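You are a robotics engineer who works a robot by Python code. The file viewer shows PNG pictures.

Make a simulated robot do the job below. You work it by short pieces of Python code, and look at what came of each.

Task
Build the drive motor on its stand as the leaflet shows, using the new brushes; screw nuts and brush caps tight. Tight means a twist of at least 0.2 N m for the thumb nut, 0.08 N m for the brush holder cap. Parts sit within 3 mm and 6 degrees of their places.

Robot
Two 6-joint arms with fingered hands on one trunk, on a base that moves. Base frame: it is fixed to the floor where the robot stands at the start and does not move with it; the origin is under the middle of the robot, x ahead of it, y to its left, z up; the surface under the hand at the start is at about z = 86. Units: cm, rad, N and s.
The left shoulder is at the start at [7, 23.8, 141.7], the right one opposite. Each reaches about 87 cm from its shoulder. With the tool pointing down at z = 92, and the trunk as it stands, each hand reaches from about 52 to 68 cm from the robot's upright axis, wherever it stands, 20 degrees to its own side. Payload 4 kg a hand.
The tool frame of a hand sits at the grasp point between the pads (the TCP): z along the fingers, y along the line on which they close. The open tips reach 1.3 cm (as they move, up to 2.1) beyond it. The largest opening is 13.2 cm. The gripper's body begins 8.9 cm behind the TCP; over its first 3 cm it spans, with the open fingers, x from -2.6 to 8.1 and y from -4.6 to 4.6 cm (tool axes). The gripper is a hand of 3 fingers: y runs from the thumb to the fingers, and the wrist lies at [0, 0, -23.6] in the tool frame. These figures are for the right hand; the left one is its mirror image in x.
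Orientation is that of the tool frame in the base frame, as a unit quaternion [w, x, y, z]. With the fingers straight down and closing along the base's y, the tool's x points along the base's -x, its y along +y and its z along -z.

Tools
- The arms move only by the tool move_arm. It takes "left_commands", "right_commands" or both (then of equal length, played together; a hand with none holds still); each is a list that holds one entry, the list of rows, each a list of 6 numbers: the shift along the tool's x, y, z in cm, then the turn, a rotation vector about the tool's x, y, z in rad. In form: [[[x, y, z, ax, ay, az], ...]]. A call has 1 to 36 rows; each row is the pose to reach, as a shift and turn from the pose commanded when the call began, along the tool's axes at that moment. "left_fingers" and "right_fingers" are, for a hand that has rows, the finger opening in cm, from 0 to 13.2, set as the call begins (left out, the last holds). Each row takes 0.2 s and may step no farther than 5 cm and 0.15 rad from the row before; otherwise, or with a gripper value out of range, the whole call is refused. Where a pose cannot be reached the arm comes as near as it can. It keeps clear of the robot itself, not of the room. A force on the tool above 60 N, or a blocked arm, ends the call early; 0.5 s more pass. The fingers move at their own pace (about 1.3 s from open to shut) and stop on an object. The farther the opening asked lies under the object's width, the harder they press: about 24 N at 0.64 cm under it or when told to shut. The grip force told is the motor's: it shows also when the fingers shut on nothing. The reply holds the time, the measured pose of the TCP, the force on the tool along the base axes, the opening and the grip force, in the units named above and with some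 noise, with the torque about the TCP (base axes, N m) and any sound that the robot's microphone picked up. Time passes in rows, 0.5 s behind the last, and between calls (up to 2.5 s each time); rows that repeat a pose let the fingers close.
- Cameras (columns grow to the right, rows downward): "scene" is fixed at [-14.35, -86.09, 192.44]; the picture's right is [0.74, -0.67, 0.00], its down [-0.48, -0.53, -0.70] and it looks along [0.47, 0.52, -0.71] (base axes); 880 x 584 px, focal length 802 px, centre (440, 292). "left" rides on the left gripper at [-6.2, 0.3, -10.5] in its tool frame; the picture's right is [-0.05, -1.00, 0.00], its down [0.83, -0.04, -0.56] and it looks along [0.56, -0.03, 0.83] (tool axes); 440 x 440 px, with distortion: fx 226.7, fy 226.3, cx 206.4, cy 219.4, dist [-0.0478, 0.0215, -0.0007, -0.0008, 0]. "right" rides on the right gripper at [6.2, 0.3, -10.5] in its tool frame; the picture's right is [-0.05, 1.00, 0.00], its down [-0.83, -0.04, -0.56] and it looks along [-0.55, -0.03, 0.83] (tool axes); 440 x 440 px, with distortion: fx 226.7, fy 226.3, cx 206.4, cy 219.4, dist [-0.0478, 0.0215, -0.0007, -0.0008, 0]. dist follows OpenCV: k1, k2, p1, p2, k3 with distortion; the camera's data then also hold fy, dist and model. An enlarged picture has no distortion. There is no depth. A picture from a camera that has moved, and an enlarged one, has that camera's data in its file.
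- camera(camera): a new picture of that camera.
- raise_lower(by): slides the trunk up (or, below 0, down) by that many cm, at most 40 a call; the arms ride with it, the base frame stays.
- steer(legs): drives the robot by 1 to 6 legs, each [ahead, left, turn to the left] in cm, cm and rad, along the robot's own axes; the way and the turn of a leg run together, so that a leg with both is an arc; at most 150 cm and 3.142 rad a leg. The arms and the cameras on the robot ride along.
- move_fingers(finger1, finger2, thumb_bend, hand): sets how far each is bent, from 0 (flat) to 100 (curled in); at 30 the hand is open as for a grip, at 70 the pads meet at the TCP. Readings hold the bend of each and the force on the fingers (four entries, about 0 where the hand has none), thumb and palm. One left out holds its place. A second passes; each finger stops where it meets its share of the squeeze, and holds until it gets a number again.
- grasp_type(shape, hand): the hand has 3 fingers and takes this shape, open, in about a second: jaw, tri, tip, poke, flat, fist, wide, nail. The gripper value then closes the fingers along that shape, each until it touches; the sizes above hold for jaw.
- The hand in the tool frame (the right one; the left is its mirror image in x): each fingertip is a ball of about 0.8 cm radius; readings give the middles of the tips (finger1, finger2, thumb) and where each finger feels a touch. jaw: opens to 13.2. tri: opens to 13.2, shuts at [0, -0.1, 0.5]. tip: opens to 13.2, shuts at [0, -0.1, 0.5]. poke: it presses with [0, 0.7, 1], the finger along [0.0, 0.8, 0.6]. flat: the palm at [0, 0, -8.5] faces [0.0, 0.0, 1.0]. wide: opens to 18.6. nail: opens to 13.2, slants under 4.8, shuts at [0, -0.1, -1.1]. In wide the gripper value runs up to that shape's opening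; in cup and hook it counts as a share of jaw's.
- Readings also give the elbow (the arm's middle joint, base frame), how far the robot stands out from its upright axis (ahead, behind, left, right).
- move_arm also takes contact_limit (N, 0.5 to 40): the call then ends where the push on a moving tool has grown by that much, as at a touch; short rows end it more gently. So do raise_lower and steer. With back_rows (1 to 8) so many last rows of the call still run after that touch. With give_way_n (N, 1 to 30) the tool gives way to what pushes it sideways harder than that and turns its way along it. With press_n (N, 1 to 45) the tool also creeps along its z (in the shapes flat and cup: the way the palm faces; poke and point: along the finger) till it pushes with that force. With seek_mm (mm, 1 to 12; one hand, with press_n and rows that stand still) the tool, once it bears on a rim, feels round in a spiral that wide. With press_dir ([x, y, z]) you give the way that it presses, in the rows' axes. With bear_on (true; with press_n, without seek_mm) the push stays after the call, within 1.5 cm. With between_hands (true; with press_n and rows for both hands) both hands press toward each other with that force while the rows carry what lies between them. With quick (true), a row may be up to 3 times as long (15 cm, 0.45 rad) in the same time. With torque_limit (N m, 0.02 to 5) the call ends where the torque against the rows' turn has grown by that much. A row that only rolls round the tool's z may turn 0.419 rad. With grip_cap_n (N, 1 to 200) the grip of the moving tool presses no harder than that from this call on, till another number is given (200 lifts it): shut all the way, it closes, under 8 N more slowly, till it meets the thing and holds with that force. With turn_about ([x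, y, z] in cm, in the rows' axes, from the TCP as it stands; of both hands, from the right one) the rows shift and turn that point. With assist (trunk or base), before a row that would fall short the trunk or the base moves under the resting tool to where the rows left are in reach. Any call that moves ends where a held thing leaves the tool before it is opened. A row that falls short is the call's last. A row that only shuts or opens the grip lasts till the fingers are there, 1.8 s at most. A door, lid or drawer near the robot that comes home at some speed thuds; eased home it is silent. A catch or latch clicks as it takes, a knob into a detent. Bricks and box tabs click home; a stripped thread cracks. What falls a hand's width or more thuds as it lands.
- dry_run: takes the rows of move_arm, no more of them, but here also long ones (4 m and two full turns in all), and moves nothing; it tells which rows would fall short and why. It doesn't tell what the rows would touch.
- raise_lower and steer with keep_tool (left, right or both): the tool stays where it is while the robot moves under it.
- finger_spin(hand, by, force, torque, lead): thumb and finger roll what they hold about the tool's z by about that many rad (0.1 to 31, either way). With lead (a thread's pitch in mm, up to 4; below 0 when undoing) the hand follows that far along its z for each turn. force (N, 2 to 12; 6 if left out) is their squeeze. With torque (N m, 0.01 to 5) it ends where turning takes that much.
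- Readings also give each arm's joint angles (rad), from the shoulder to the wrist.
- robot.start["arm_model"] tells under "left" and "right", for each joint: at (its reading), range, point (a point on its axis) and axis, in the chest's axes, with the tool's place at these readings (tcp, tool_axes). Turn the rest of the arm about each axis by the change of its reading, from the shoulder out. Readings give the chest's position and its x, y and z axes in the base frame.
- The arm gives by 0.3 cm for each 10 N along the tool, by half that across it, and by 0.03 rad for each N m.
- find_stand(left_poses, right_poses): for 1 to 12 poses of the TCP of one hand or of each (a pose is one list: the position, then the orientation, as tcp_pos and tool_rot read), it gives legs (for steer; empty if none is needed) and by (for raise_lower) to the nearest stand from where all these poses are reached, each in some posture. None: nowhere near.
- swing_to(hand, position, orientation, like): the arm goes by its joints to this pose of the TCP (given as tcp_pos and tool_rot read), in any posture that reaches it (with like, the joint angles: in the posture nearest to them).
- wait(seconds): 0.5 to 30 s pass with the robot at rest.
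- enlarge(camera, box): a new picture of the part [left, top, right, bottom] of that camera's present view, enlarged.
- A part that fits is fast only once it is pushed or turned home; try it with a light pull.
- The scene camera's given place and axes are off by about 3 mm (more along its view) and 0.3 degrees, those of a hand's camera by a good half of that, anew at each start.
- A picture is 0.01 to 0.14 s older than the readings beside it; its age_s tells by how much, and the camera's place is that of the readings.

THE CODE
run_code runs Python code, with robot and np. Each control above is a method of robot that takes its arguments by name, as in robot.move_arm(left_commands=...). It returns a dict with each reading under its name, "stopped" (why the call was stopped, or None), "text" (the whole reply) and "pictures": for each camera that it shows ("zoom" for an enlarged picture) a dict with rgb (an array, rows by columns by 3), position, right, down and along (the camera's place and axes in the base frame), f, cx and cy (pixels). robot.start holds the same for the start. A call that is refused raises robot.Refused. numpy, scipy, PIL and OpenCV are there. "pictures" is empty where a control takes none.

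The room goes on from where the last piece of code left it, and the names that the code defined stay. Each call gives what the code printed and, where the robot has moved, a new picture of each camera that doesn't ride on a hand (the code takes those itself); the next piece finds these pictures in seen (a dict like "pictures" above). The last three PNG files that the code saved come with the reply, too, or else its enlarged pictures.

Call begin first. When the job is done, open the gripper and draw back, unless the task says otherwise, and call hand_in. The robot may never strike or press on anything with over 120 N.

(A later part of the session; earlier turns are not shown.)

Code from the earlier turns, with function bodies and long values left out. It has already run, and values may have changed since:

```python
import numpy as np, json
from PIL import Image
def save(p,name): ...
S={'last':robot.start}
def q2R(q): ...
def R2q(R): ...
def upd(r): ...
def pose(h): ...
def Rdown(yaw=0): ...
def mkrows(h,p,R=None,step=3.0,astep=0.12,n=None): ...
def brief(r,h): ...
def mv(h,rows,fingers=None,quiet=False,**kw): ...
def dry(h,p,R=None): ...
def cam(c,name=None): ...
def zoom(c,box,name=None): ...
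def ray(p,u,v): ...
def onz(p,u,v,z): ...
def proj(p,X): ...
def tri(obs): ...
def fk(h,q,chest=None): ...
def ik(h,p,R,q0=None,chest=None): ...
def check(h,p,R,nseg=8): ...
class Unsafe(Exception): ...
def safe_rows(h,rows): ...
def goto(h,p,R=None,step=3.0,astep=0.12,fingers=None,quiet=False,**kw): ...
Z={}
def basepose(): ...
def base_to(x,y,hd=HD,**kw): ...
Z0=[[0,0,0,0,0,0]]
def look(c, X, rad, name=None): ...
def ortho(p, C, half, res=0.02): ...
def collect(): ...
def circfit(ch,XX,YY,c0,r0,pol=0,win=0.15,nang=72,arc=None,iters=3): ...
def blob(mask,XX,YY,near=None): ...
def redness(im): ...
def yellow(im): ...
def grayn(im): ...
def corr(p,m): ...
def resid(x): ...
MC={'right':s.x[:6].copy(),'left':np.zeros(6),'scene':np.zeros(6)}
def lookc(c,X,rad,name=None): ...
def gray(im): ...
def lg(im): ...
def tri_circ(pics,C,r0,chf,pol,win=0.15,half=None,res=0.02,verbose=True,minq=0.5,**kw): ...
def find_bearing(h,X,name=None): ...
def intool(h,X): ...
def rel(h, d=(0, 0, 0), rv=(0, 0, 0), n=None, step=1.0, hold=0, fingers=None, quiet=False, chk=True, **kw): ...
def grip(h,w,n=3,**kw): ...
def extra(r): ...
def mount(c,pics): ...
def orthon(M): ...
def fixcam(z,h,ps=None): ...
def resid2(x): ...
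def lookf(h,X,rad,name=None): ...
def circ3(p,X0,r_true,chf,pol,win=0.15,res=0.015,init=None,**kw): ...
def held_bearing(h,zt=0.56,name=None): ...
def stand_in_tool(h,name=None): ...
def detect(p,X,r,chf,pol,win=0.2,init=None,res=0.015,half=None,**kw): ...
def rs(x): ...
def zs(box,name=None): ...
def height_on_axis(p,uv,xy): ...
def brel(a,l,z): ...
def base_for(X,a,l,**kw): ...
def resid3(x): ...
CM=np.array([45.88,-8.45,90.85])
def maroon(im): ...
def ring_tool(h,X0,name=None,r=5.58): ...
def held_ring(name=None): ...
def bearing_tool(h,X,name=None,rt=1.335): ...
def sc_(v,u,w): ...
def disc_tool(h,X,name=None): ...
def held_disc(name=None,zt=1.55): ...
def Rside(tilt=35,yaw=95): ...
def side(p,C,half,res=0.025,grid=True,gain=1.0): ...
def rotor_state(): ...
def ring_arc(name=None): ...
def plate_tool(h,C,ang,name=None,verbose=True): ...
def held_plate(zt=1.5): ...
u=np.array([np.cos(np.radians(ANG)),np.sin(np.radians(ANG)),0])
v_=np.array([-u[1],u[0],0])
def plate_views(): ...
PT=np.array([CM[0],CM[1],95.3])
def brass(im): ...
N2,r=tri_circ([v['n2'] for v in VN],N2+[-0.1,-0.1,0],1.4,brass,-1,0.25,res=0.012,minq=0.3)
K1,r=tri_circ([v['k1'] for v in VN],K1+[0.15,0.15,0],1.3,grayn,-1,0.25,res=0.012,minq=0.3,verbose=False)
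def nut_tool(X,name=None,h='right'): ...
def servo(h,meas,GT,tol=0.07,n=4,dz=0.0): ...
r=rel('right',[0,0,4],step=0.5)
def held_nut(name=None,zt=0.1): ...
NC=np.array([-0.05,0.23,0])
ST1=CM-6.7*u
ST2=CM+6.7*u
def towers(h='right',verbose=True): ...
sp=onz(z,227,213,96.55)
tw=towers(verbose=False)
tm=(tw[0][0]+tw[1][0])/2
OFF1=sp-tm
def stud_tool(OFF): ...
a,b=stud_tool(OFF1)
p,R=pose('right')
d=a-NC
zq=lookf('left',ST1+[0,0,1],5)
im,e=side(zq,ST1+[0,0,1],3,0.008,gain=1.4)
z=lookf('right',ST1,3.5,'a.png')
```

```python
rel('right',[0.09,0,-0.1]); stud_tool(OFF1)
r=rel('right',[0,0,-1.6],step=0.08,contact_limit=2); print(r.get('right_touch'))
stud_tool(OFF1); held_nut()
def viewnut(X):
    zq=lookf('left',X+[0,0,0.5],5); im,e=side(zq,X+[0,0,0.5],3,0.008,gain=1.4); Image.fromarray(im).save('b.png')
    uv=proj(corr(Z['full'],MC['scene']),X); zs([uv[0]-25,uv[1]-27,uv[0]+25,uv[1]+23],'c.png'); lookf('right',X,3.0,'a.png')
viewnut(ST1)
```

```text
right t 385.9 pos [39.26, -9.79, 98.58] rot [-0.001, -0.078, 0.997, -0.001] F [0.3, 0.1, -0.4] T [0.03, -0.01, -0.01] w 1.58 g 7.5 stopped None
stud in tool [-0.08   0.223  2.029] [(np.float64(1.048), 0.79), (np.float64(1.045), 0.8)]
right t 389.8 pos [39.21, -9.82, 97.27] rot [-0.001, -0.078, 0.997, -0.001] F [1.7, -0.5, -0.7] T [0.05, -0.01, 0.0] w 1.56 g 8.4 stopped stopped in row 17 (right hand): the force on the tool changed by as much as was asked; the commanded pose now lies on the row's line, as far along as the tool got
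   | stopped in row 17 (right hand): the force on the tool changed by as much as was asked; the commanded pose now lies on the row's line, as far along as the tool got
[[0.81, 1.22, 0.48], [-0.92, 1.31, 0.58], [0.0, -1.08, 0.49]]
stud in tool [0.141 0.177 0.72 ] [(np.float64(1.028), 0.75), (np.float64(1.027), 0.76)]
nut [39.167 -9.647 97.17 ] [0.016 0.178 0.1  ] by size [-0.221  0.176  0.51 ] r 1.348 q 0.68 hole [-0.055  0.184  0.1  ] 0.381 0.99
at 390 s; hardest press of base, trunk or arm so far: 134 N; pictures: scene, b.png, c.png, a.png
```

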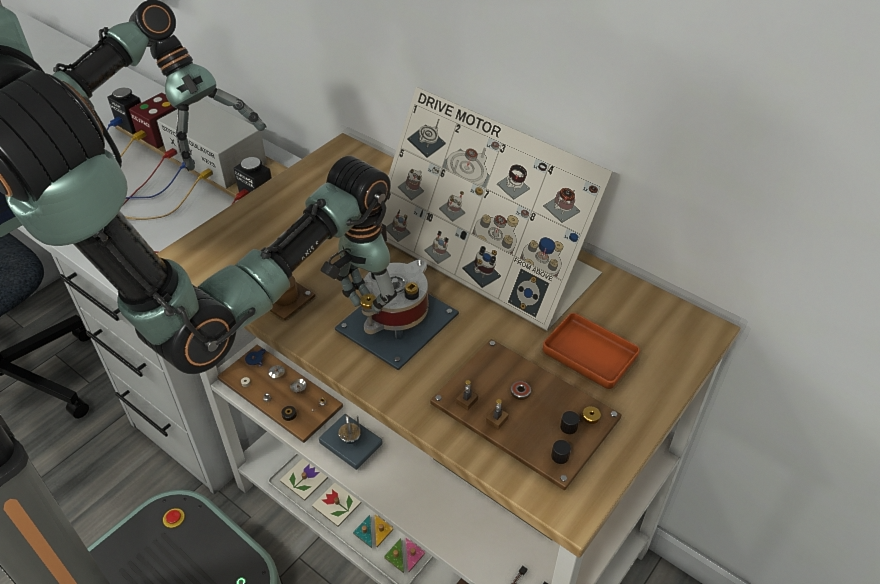

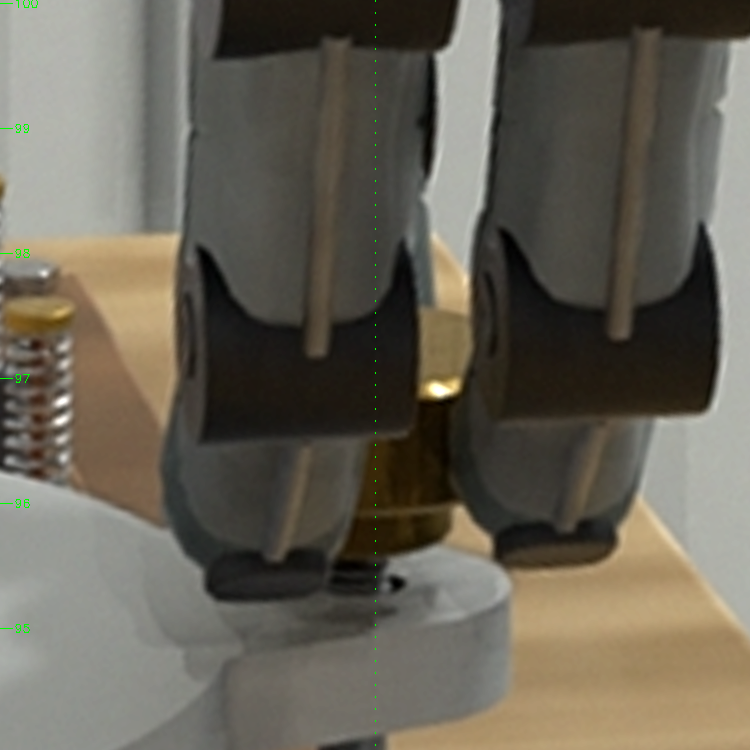

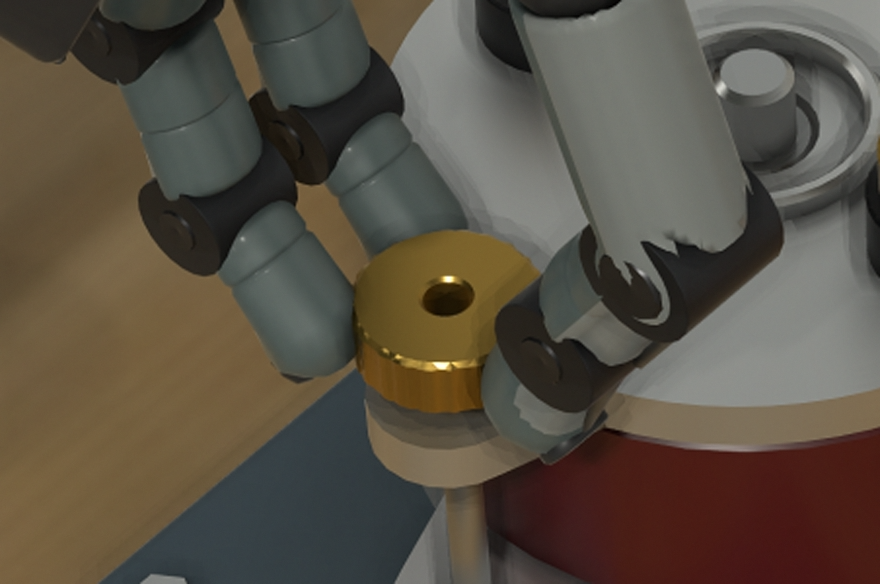

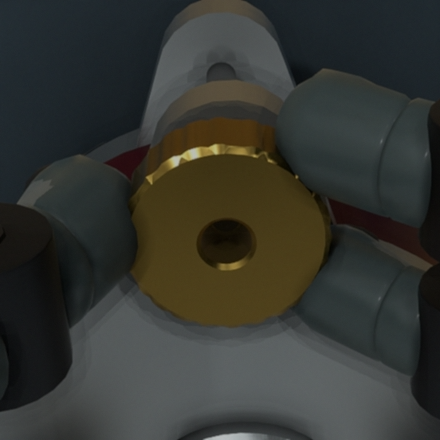

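```python
def turn(h,ang,c=(0,0.19,0),step=0.14,**kw):
    n=int(np.ceil(abs(ang)/step)); rows=[[0,0,0,0,0,float(ang*(i+1)/n)] for i in range(n)]
    safe_rows(h,rows); R0=pose(h)[1]; q0=S['last'][h+'_joint angles'][6]
    r=mv(h,rows,turn_about=[float(x) for x in c],**kw); print('   wrist turned',round(abs(r[h+'_joint angles'][6]-q0),3),'q7',r[h+'_joint angles'][6],'ff',r[h+'_finger forces']); return r
r=mv('right',Z0*5,press_n=3)
r=turn('right',2.0,press_n=3,torque_limit=0.12)
held_nut(); viewnut(ST1)
```

```text
right t 390.9 pos [39.17, -9.84, 97.24] rot [-0.001, -0.078, 0.997, -0.001] F [1.8, 0.5, 2.1] T [-0.02, 0.0, 0.03] w 1.62 g 10.0 stopped None
right t 394.3 pos [39.17, -9.45, 97.3] rot [0.002, 0.796, 0.605, 0.002] F [3.1, 1.2, 1.9] T [-0.03, 0.0, 0.04] w 1.62 g 10.4 stopped None
   wrist turned 2.0 q7 0.41 ff [6.5, 7.1, 0.0, 0.0, 9.6, 0.0]
nut [39.426 -9.5   97.201] [0.021 0.26  0.101] by size [-0.174  0.261  0.437] r 1.357 q 0.81 hole [-0.037  0.255  0.101] 0.386 0.94
at 394 s; hardest press of base, trunk or arm so far: 134 N; pictures: scene, b.png, c.png, a.png
```

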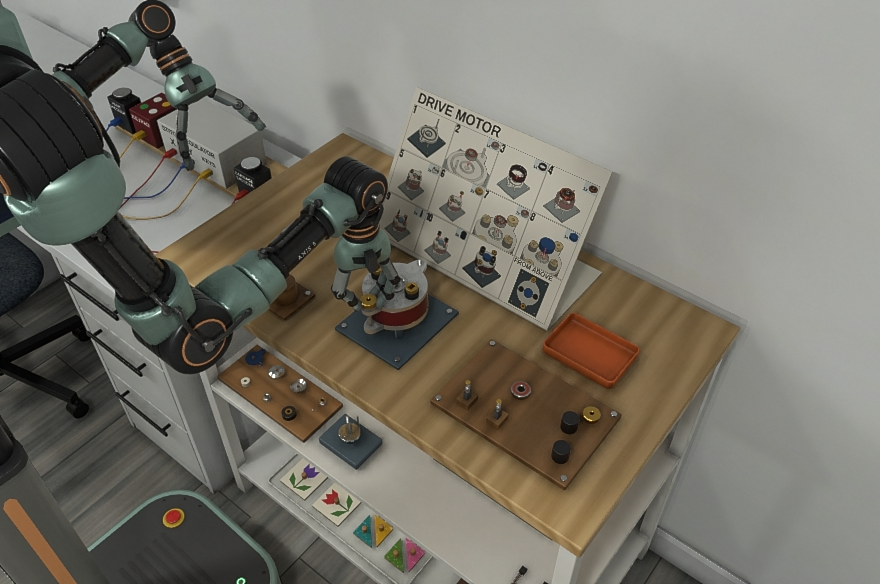

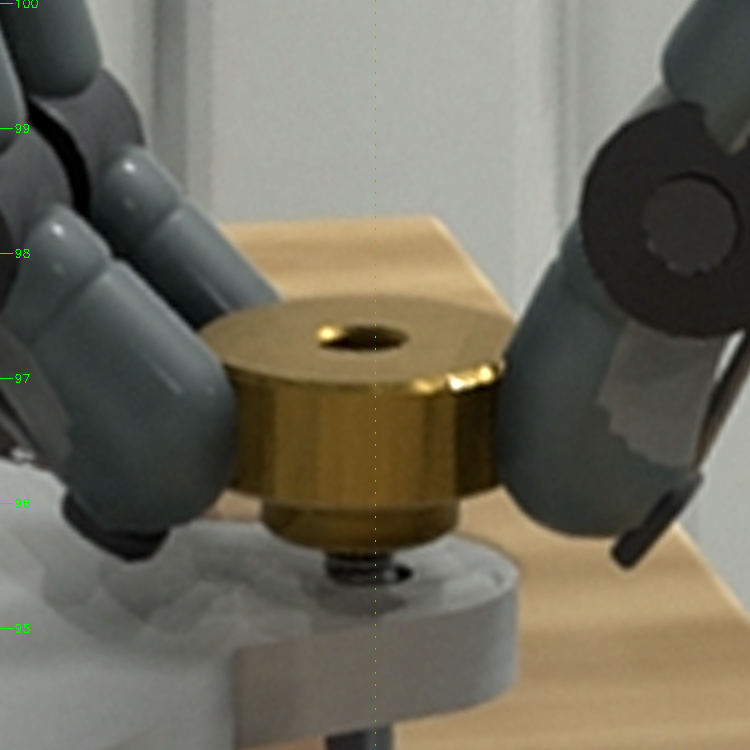

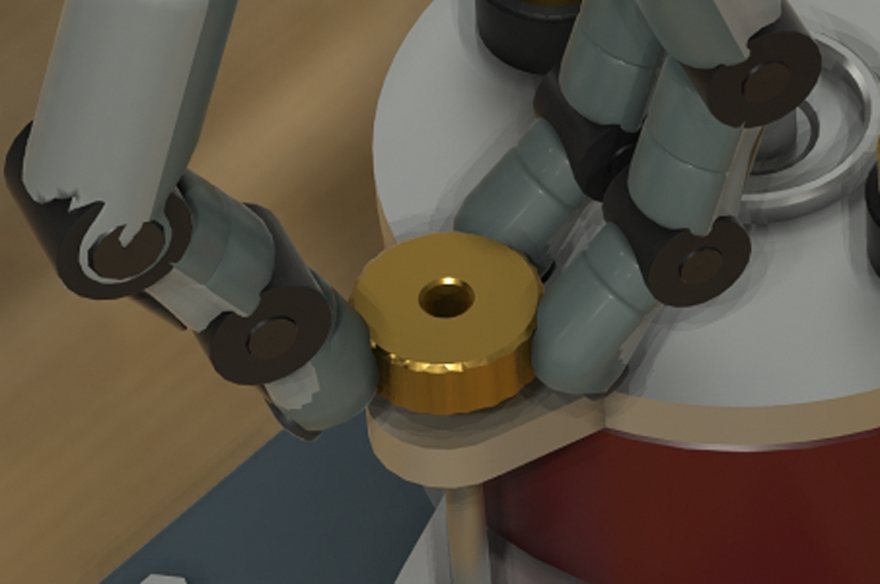

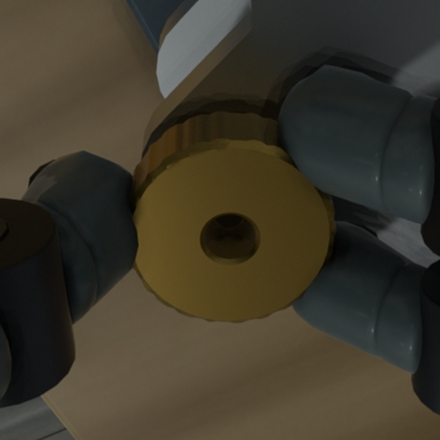

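```python
def nut_h(X,hc='scene'):
    uv=proj(corr(Z['full'],MC['scene']),X); z=zs([uv[0]-25,uv[1]-27,uv[0]+25,uv[1]+23]); return z
rel('right',[0.08,0.03,0])
r=turn('right',2.4,c=(-0.03,0.22,0),press_n=3,torque_limit=0.12)
held_nut(); viewnut(ST1)
```

```text
right t 394.8 pos [39.18, -9.46, 97.26] rot [0.001, 0.797, 0.604, 0.002] F [0.5, 2.2, 3.8] T [0.02, -0.01, 0.05] w 1.62 g 9.9 stopped None
right t 398.9 pos [39.58, -9.53, 97.2] rot [0.0, 0.85, -0.527, 0.001] F [1.8, -1.4, 2.0] T [-0.01, -0.01, 0.02] w 1.67 g 10.5 stopped None
   wrist turned 2.403 q7 2.817 ff [5.5, 5.9, 0.0, 0.0, 11.7, 0.0]
nut [39.428 -9.632 97.1  ] [0.024 0.182 0.1  ] by size [-0.211  0.18   0.507] r 1.348 q 0.76 hole [-0.014  0.17   0.1  ] 0.332 0.80
at 399 s; hardest press of base, trunk or arm so far: 134 N; pictures: scene, b.png, c.png, a.png
```

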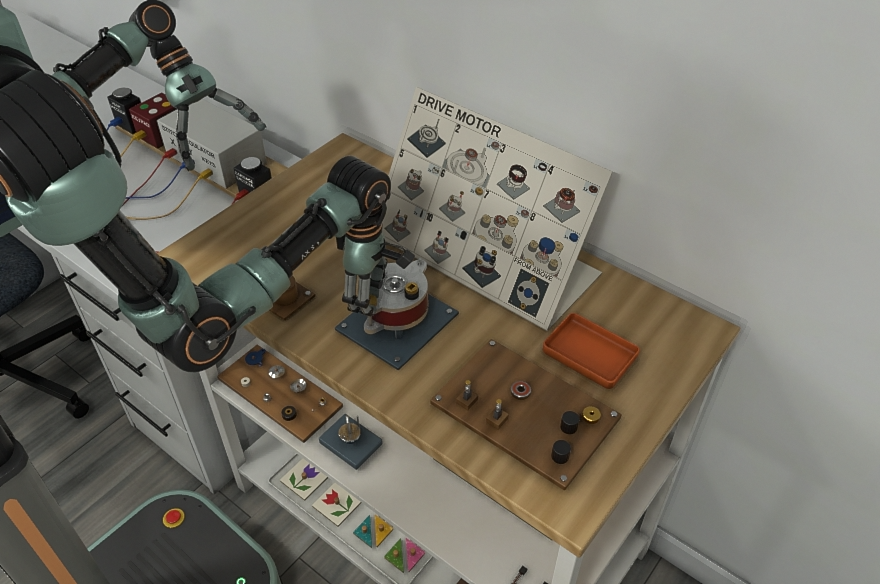

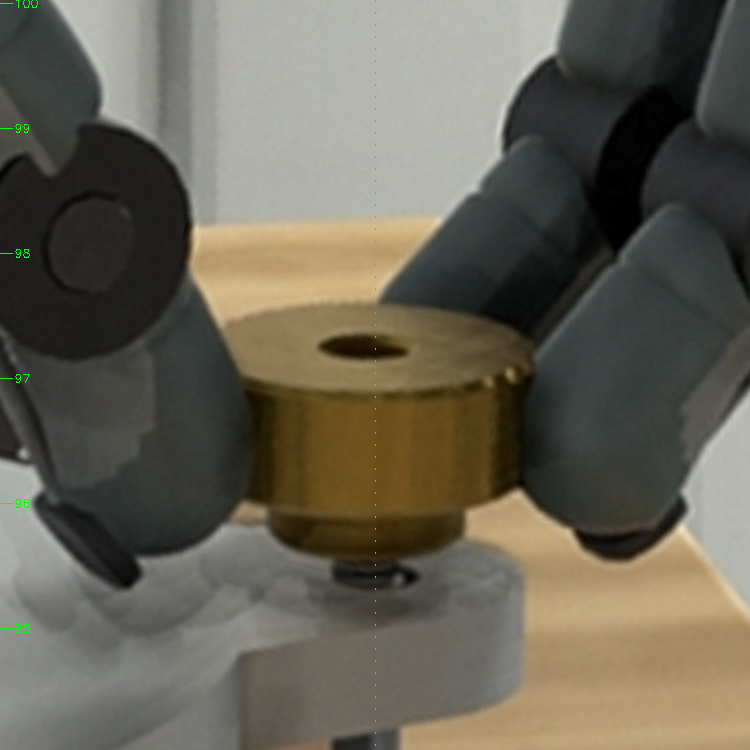

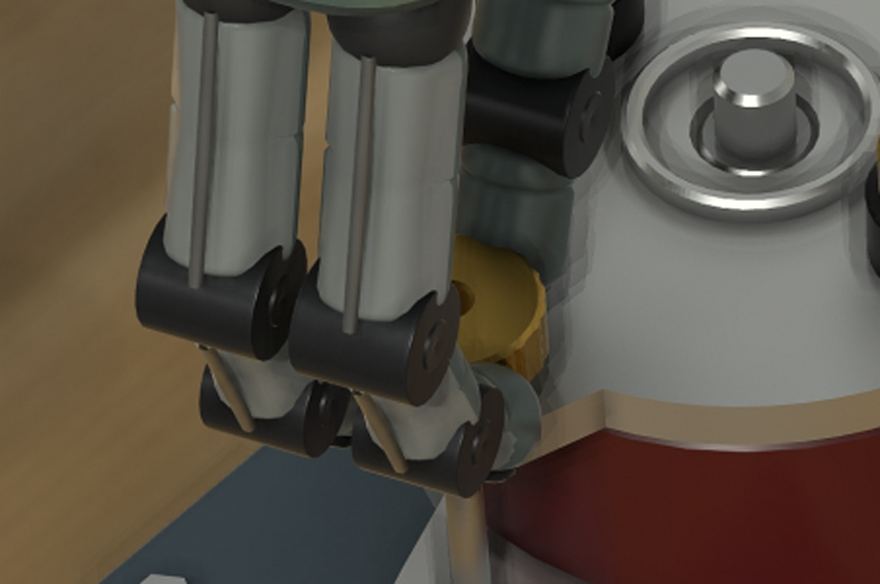

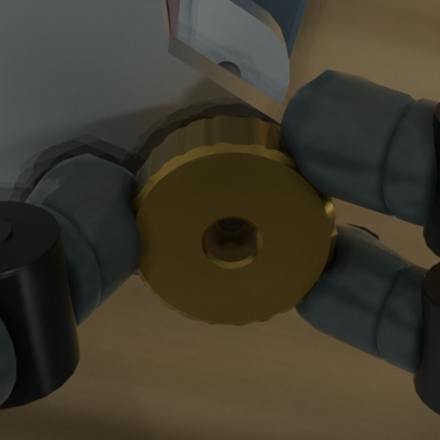

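```python
def stroke(c,w_open,cap=10,tl=0.12,press=3,q_start=-2.75,q_end=2.8,step=0.14):
    h='right'
    mv(h,Z0*2,w_open,quiet=True)
    back=S['last'][h+'_joint angles'][6]-q_start
    if back>0.05:
        r=turn(h,-back,c,step=0.3,quiet=True)
        if r['stopped']: print('back stopped',r['stopped']); return r
    r=mv(h,Z0*3,0,quiet=True,grip_cap_n=cap); print('grip w',r[h+'_width'],'F',r[h+'_force'],'z',r[h+'_tcp_pos'])
    ang=q_end-r[h+'_joint angles'][6]; 
    while ang>0.05:
        a=min(ang,36*step-0.01); r=turn(h,a,c,step=step,press_n=press,torque_limit=tl); ang-=a
        if r['stopped']: break
    return r
NC=np.array([-0.02,0.2,0])
r=stroke(NC,3.5,step=0.16)
viewnut(ST1)
```

```text
wrist turned 5.576 q7 -2.759 ff [0.0, 0.0, 0.0, 0.0, 0.0, 0.0]
grip w 1.94 F [0.0, 0.1, 0.9] z [39.38, -9.57, 97.1]
right t 414.4 pos [39.44, -9.59, 96.85] rot [0.002, 0.853, -0.522, -0.001] F [1.8, -0.2, 2.8] T [-0.04, 0.02, 0.01] w 1.83 g 9.9 stopped None
   wrist turned 5.563 q7 2.805 ff [5.5, 5.8, 0.0, 0.0, 9.9, 0.1]
at 414 s; hardest press of base, trunk or arm so far: 134 N; pictures: scene, b.png, c.png, a.png
```

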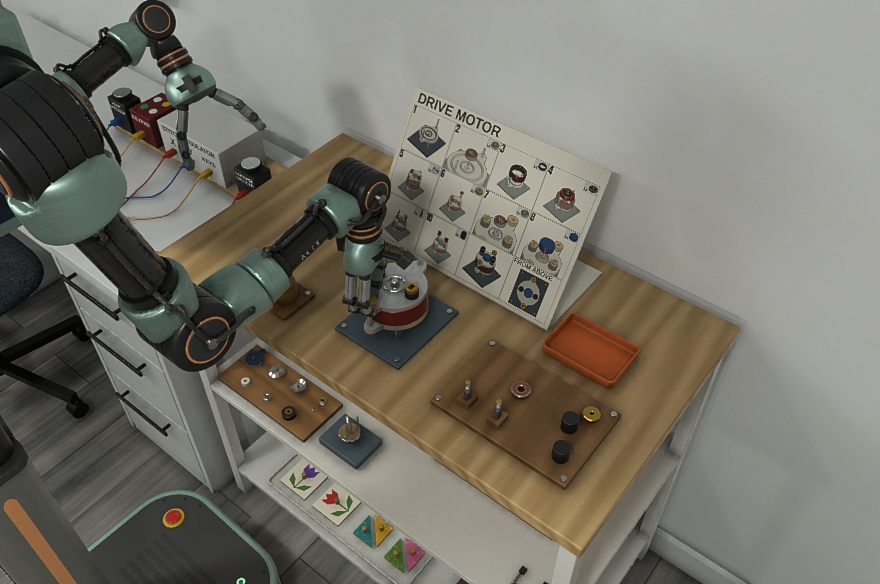

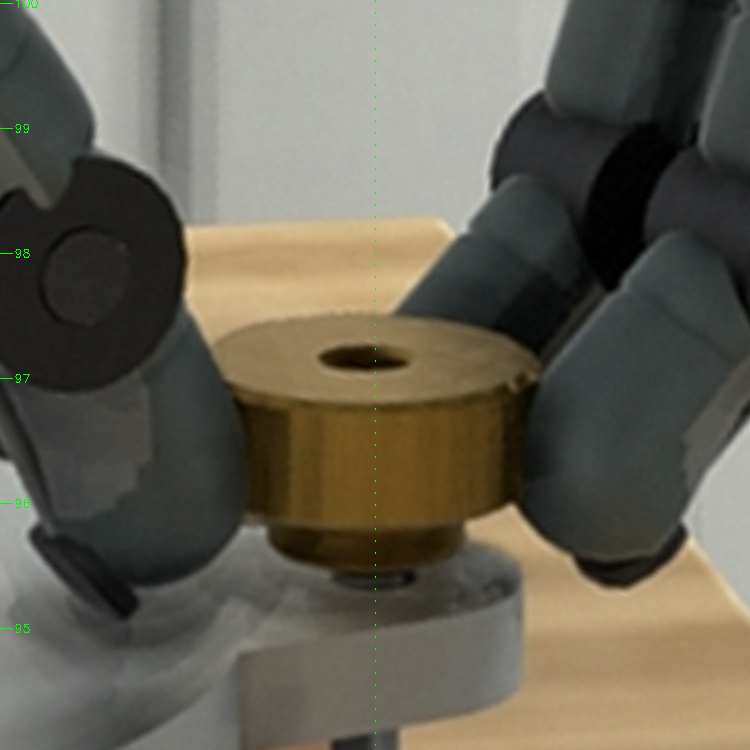

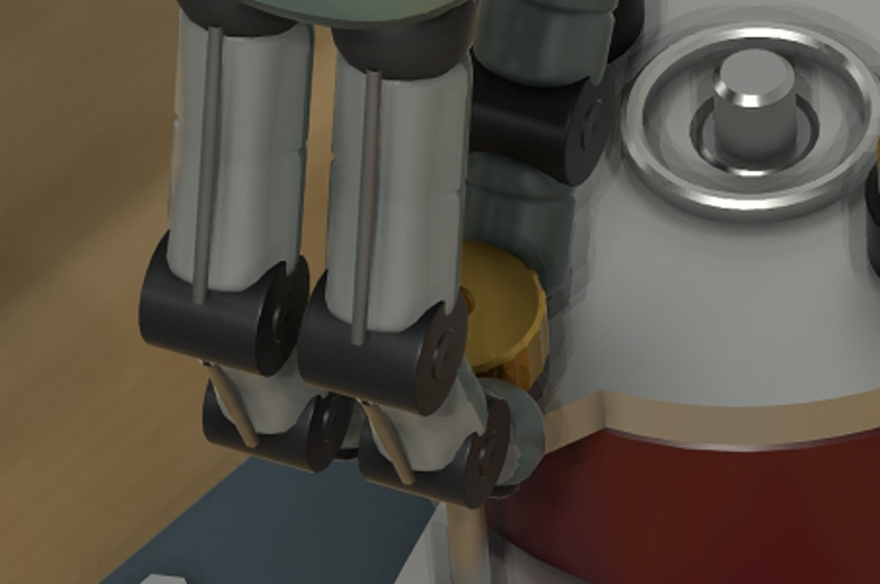

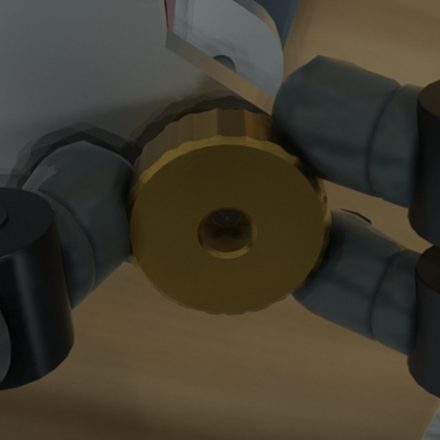

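```python
def turn(h,ang,c=(0,0.19,0),step=0.14,lead=0.0,**kw):
    n=int(np.ceil(abs(ang)/step)); rows=[[0,0,float(lead*ang/6.283*(i+1)/n),0,0,float(ang*(i+1)/n)] for i in range(n)]
    safe_rows(h,rows); q0=S['last'][h+'_joint angles'][6]
    r=mv(h,rows,turn_about=[float(x) for x in c],**kw); print('   wrist turned',round(abs(r[h+'_joint angles'][6]-q0),3),'q7',r[h+'_joint angles'][6],'ff',r[h+'_finger forces']); return r
def stroke(c,w_open,cap=10,tl=0.12,lead=0.1,q_start=-2.75,q_end=2.8,step=0.16,dz=0,**kw):
    h='right'
    mv(h,Z0*2,w_open,quiet=True)
    if dz: rel(h,[0,0,dz],quiet=True)
    back=S['last'][h+'_joint angles'][6]-q_start
    if back>0.05:
        r=turn(h,-back,c,step=0.3,quiet=True)
        if r['stopped']: print('back stopped',r['stopped']); return r
    r=mv(h,Z0*3,0,quiet=True,grip_cap_n=cap); print('grip w',r[h+'_width'],'F',r[h+'_force'],'z',r[h+'_tcp_pos'],r.get(h+'_touch'))
    ang=q_end-r[h+'_joint angles'][6]; 
    while ang>0.05:
        a=min(ang,36*step-0.01); r=turn(h,a,c,step=step,lead=lead,torque_limit=tl,**kw); ang-=a
        if r['stopped']: break
    return r
r=stroke(NC,3.5,dz=0.25)
if not r['stopped']: r=stroke(NC,3.5)
viewnut(ST1)
```

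```text
wrist turned 5.551 q7 -2.751 ff [0.0, 0.0, 0.0, 0.0, 0.0, 0.0]
grip w 1.8 F [1.0, 0.6, -0.2] z [39.43, -9.71, 96.92] [[0.82, 1.07, 0.49], [-0.93, 1.23, 0.55], [0.05, -1.1, 0.32]]
right t 430.2 pos [39.49, -9.59, 96.97] rot [0.0, 0.855, -0.519, -0.002] F [1.6, -0.5, -0.3] T [0.0, -0.01, 0.06] w 1.83 g 9.3 stopped None
   wrist turned 5.545 q7 2.8 ff [5.1, 5.4, 0.0, 0.0, 11.7, 0.1]
   wrist turned 5.549 q7 -2.751 ff [0.1, 0.0, 0.0, 0.0, 0.1, 0.1]
grip w 2.13 F [-0.1, 0.9, 0.3] z [39.41, -9.7, 96.94] [[0.67, 1.23, 0.44], [-0.85, 1.28, 0.45], [-0.04, -1.16, 0.33]]
right t 444.9 pos [39.52, -9.54, 96.91] rot [0.002, 0.855, -0.519, -0.001] F [2.8, -1.4, -0.4] T [-0.06, -0.03, 0.03] w 1.94 g 9.8 stopped None
   wrist turned 5.543 q7 2.798 ff [5.6, 4.8, 0.1, 0.1, 8.7, 0.1]
at 445 s; hardest press of base, trunk or arm so far: 134 N; pictures: scene, b.png, c.png, a.png
```

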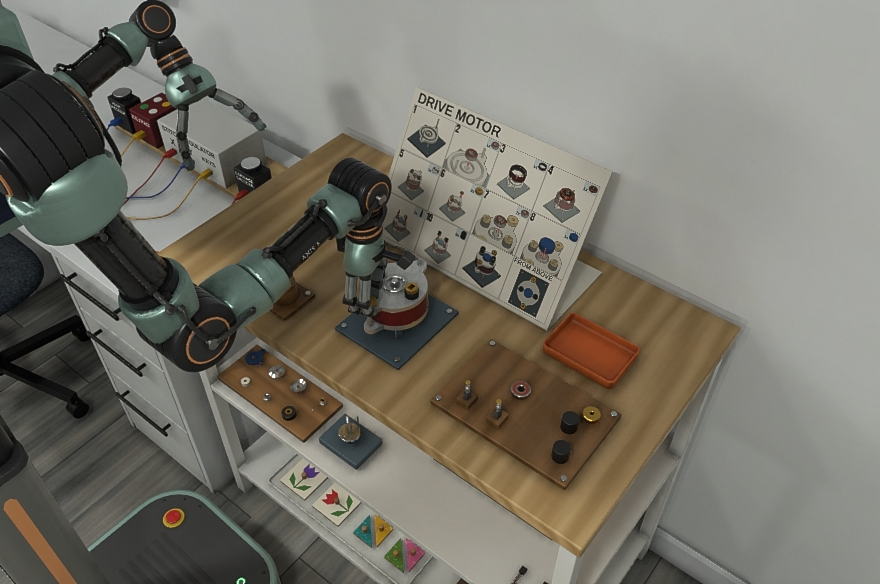

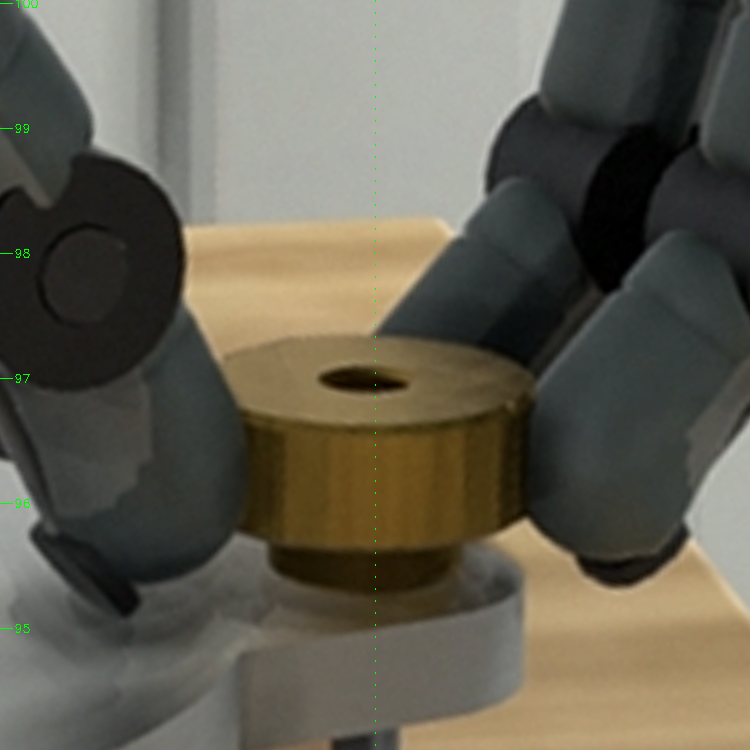

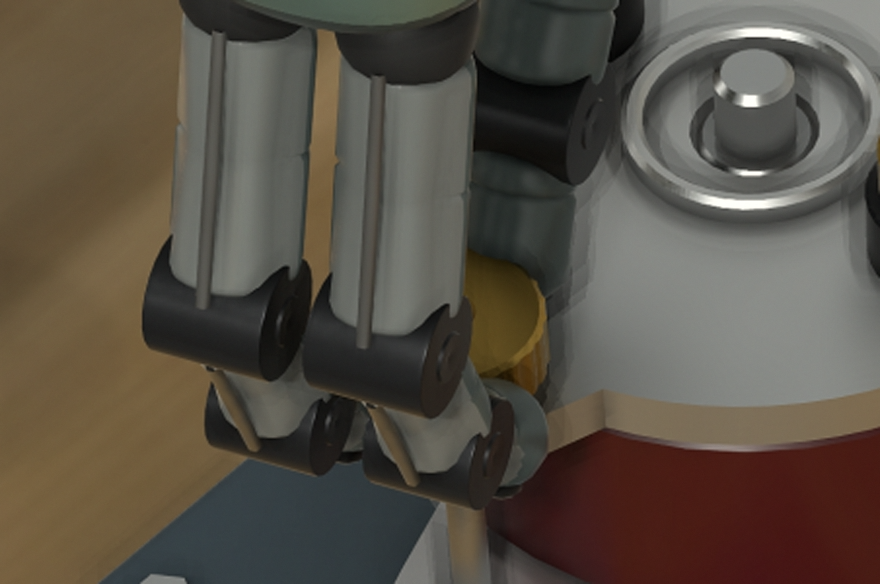

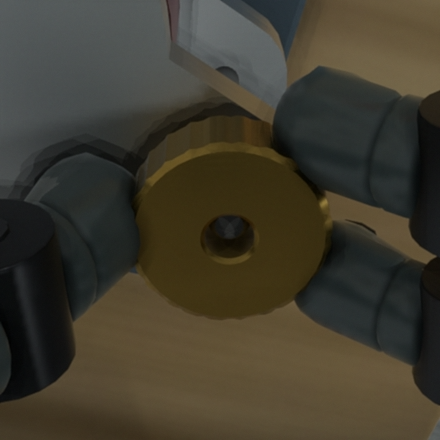

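```python
mv('right',Z0*2,3.5,quiet=True); rel('right',[0.06,-0.02,0.1],quiet=True)
r=stroke(NC,3.5,step=0.08,tl=0.1)
r=upd(robot.wait(seconds=0.5)); print(r['right_wrist_torque'],r['right_mean force'])
viewnut(ST1)
```

```text
wrist turned 5.548 q7 -2.754 ff [0.0, 0.0, 0.1, 0.0, 0.1, 0.0]
grip w 1.81 F [-1.4, 0.3, 0.3] z [39.53, -9.76, 96.99] [[0.9, 1.25, 0.44], [-0.93, 1.33, 0.54], [-0.02, -1.14, 0.35]]
right t 460.8 pos [39.2, -9.54, 96.96] rot [-0.002, 0.701, 0.713, 0.001] F [0.1, 0.3, -0.6] T [-0.01, -0.04, 0.03] w 1.92 g 10.4 stopped None
   wrist turned 2.872 q7 0.12 ff [5.7, 4.8, 0.1, 0.1, 9.4, 0.1]
right t 467.9 pos [39.45, -9.52, 96.79] rot [-0.001, 0.855, -0.519, -0.002] F [-0.2, 1.3, 0.0] T [-0.06, -0.01, 0.07] w 2.0 g 10.6 stopped None
   wrist turned 2.678 q7 2.798 ff [5.1, 5.3, 0.1, 0.0, 9.5, 0.0]
[-0.02, 0.0, 0.05] [0.32, -0.12, 0.08]
at 468 s; hardest press of base, trunk or arm so far: 134 N; pictures: scene, b.png, c.png, a.png
```

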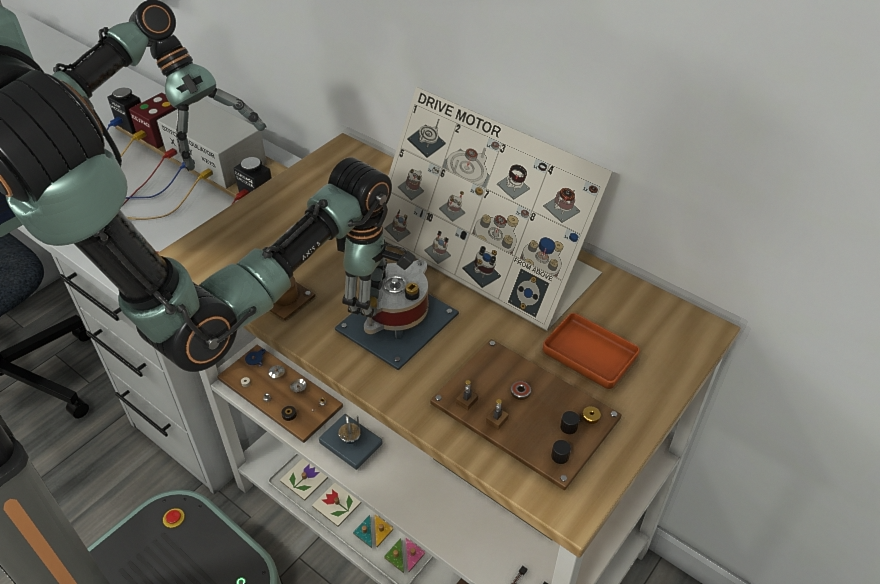

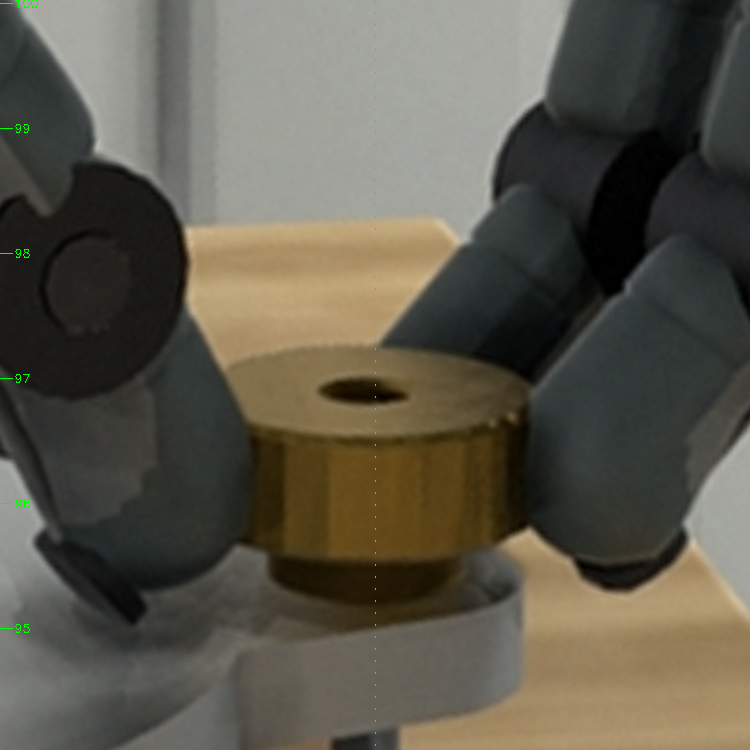

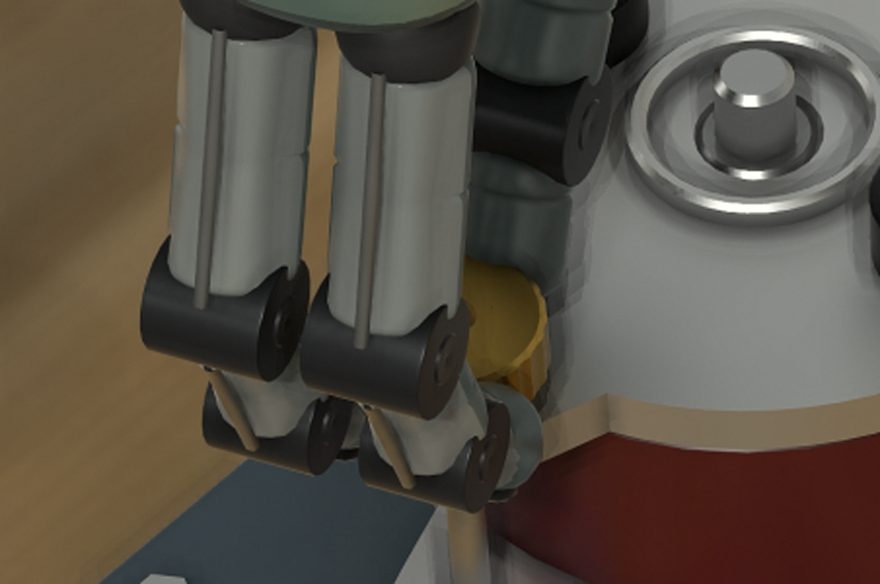

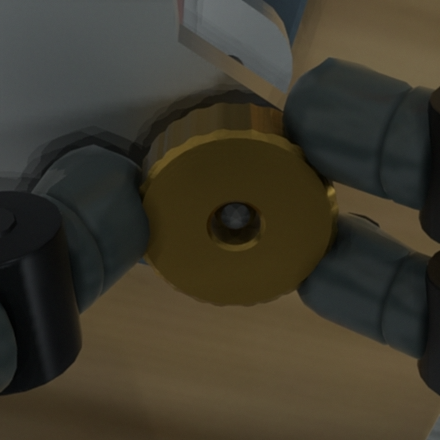

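```python
def tz(n=3):
    T=[]
    for i in range(n): r=upd(robot.wait(seconds=0.5)); T.append(r['right_wrist_torque'][2])
    return float(np.mean(T))
def regrip(c,w_open,q,cap,dz=0):
    mv('right',Z0*2,w_open,quiet=True)
    if dz: rel('right',[0,0,dz],quiet=True)
    back=S['last']['right_joint angles'][6]-q
    if abs(back)>0.05: turn('right',-back,c,step=0.3,quiet=True)
    r=mv('right',Z0*4,0,quiet=True,grip_cap_n=cap); print('grip',r['right_width'],r['right_grip_force'],r['right_force'],r['right_tcp_pos'],r.get('right_touch'))
def snug(c,target,dq=0.1,nmax=20):
    for i in range(nmax):
        r=turn('right',dq,c,step=0.05,quiet=True); t=tz(2); print('  torque',round(t,3),r['right_force'],r['stopped']); extra(r)
        if t>=target or r['stopped']: break
    return t
regrip(NC,3.5,-1.5,20,dz=0.05); print('zero',tz())
snug(NC,0.13,dq=0.15,nmax=12)
viewnut(ST1)
```

```text
wrist turned 4.297 q7 -1.499 ff [0.0, 0.0, 0.0, 0.0, 0.1, 0.0]
grip 2.08 14.0 [0.1, 0.7, -0.1] [39.37, -9.76, 96.83] [[0.94, 1.17, 0.49], [-0.96, 1.24, 0.44], [-0.06, -1.06, 0.32]]
zero -0.01
   wrist turned 0.147 q7 -1.347 ff [9.8, 7.9, 0.0, 0.0, 15.8, 0.0]
  torque 0.02 [-2.2, 1.5, -0.8] None
   wrist turned 0.15 q7 -1.197 ff [10.0, 8.5, 0.1, 0.0, 17.1, 0.0]
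  torque 0.08 [-0.7, 0.8, -0.3] None
   wrist turned 0.145 q7 -1.052 ff [10.4, 8.4, 0.1, 0.0, 16.6, 0.1]
  torque 0.065 [0.0, 0.6, -0.9] None
   wrist turned 0.151 q7 -0.901 ff [10.3, 8.4, 0.1, 0.1, 16.6, 0.0]
  torque 0.055 [-1.3, 1.3, -0.6] None
   wrist turned 0.149 q7 -0.752 ff [10.3, 8.3, 0.0, 0.0, 17.1, 0.0]
  torque 0.08 [-1.9, 1.9, 0.3] None
   wrist turned 0.152 q7 -0.6 ff [10.4, 8.3, 0.0, 0.1, 17.4, 0.1]
  torque 0.095 [-2.0, 1.7, -1.5] None
   wrist turned 0.15 q7 -0.45 ff [10.9, 8.5, 0.1, 0.0, 16.6, 0.1]
  torque 0.11 [-0.3, 3.3, 1.1] None
   wrist turned 0.15 q7 -0.3 ff [10.4, 8.6, 0.1, 0.0, 17.2, 0.0]
  torque 0.12 [-0.5, 1.4, 0.2] None
   wrist turned 0.152 q7 -0.15 ff [10.5, 9.0, 0.0, 0.0, 16.8, 0.1]
  torque 0.095 [1.2, 0.8, -0.6] None
   wrist turned 0.15 q7 -0.002 ff [10.4, 8.5, 0.0, 0.0, 17.6, 0.0]
  torque 0.1 [-1.2, 0.6, 0.3] None
   wrist turned 0.154 q7 0.152 ff [10.9, 9.4, 0.0, 0.0, 16.8, 0.0]
  torque 0.12 [1.3, 2.2, -0.4] None
   wrist turned 0.15 q7 0.302 ff [10.6, 8.5, 0.0, 0.0, 17.8, 0.0]
  torque 0.14 [0.3, 2.3, -0.3] None
at 500 s; hardest press of base, trunk or arm so far: 134 N; pictures: scene, b.png, c.png, a.png
```

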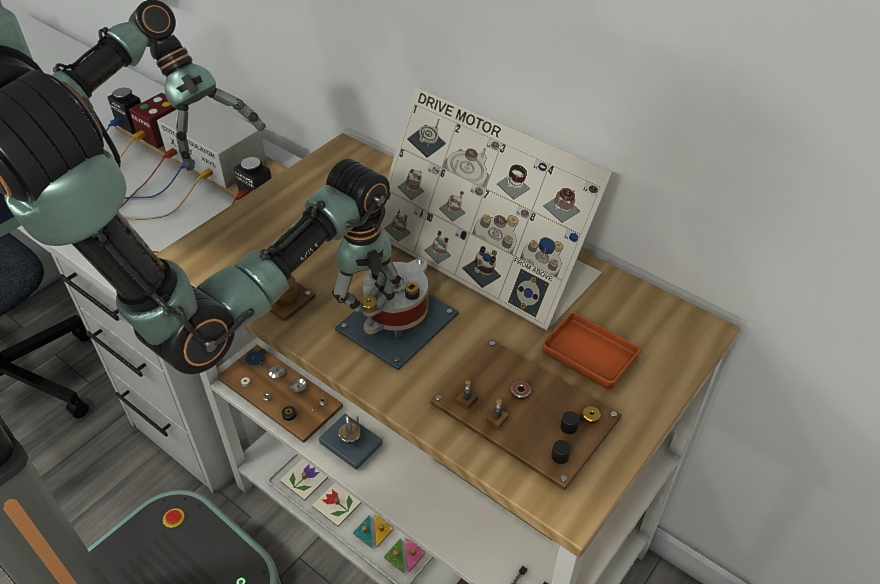

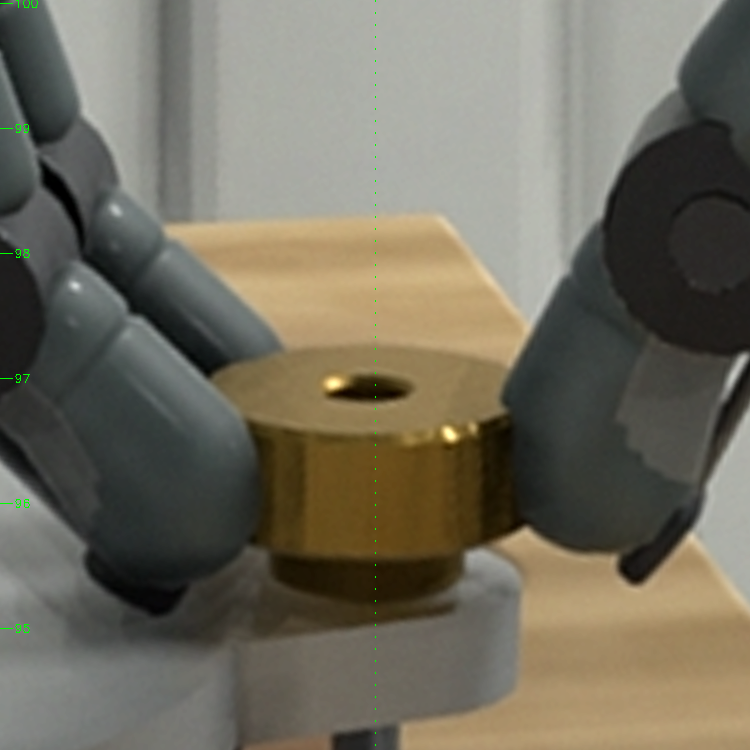

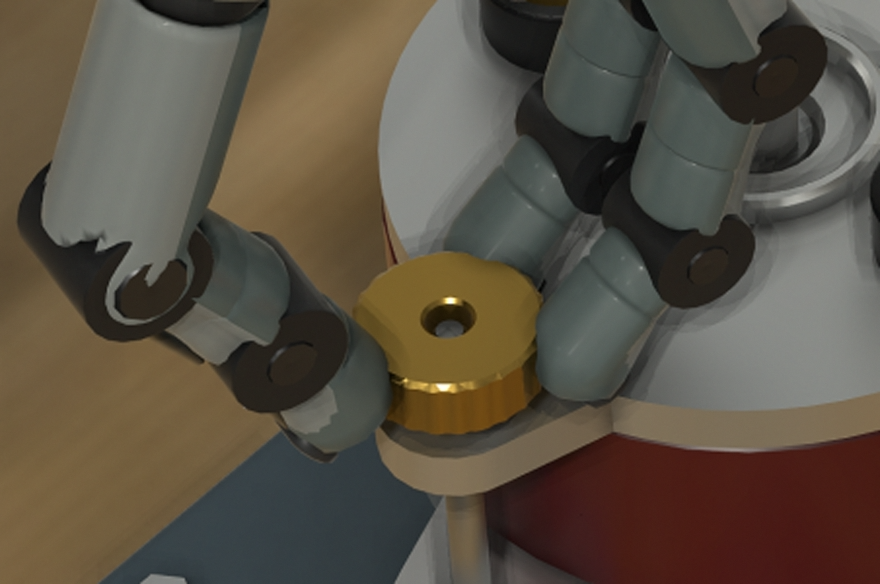

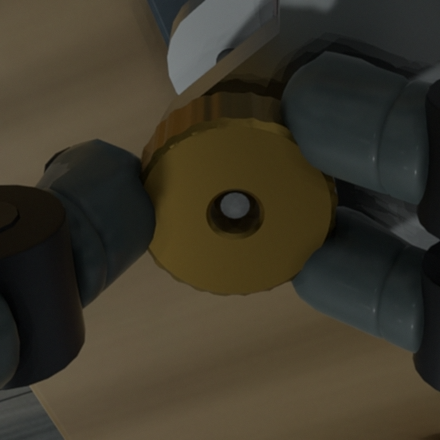

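```python
grip('right',4.0); rel('right',[0,0,5],step=0.8,quiet=True)
goto('right',[CM[0]-2,CM[1]-3,102.5],Rdown(-80),quiet=True); upd(robot.wait(seconds=0.5))
zq=lookf('left',CM+[0,0,4],10); im,e=side(zq,CM+[0,0,4],8.7,0.015,gain=1.3); Image.fromarray(im[300:1000]).save('b.png')
base_for(N2,52,-29)
# closing direction square to the line to the nearest cap
dK=(K1-N2)[:2]; print(np.linalg.norm(dK),np.degrees(np.arctan2(dK[1],dK[0])))
bolt=onz(corr(Z['nuts'],MC['scene']),708,198,87.5); print('bolt',bolt,np.linalg.norm((bolt-N2)[:2]),np.degrees(np.arctan2(*(bolt-N2)[[1,0]])))
```

```text
right t 501.4 pos [39.14, -9.66, 96.87] rot [-0.002, 0.764, 0.645, 0.0] F [-1.1, -0.3, -0.1] T [0.0, -0.01, -0.01] w 4.17 g 0.0 stopped None
   tips [[1.18, 2.84, 0.45], [-1.24, 2.77, 0.52], [0.0, -2.88, 0.43]] ff [0.7, 0.1, 0.0, 0.0, 0.0, 0.0]
base [ -1.39  -25.77    0.161] [-1.93, -25.53, 0.156] stopped None L [47.53, -1.43, 105.92] R [52.73, -45.42, 102.5]
3.962539844253351 161.93242768906288
bolt [ 57.865 -48.056  87.5  ] 3.9119405408155257 -30.929515752191833
at 508 s; hardest press of base, trunk or arm so far: 134 N; pictures: scene, b.png
```

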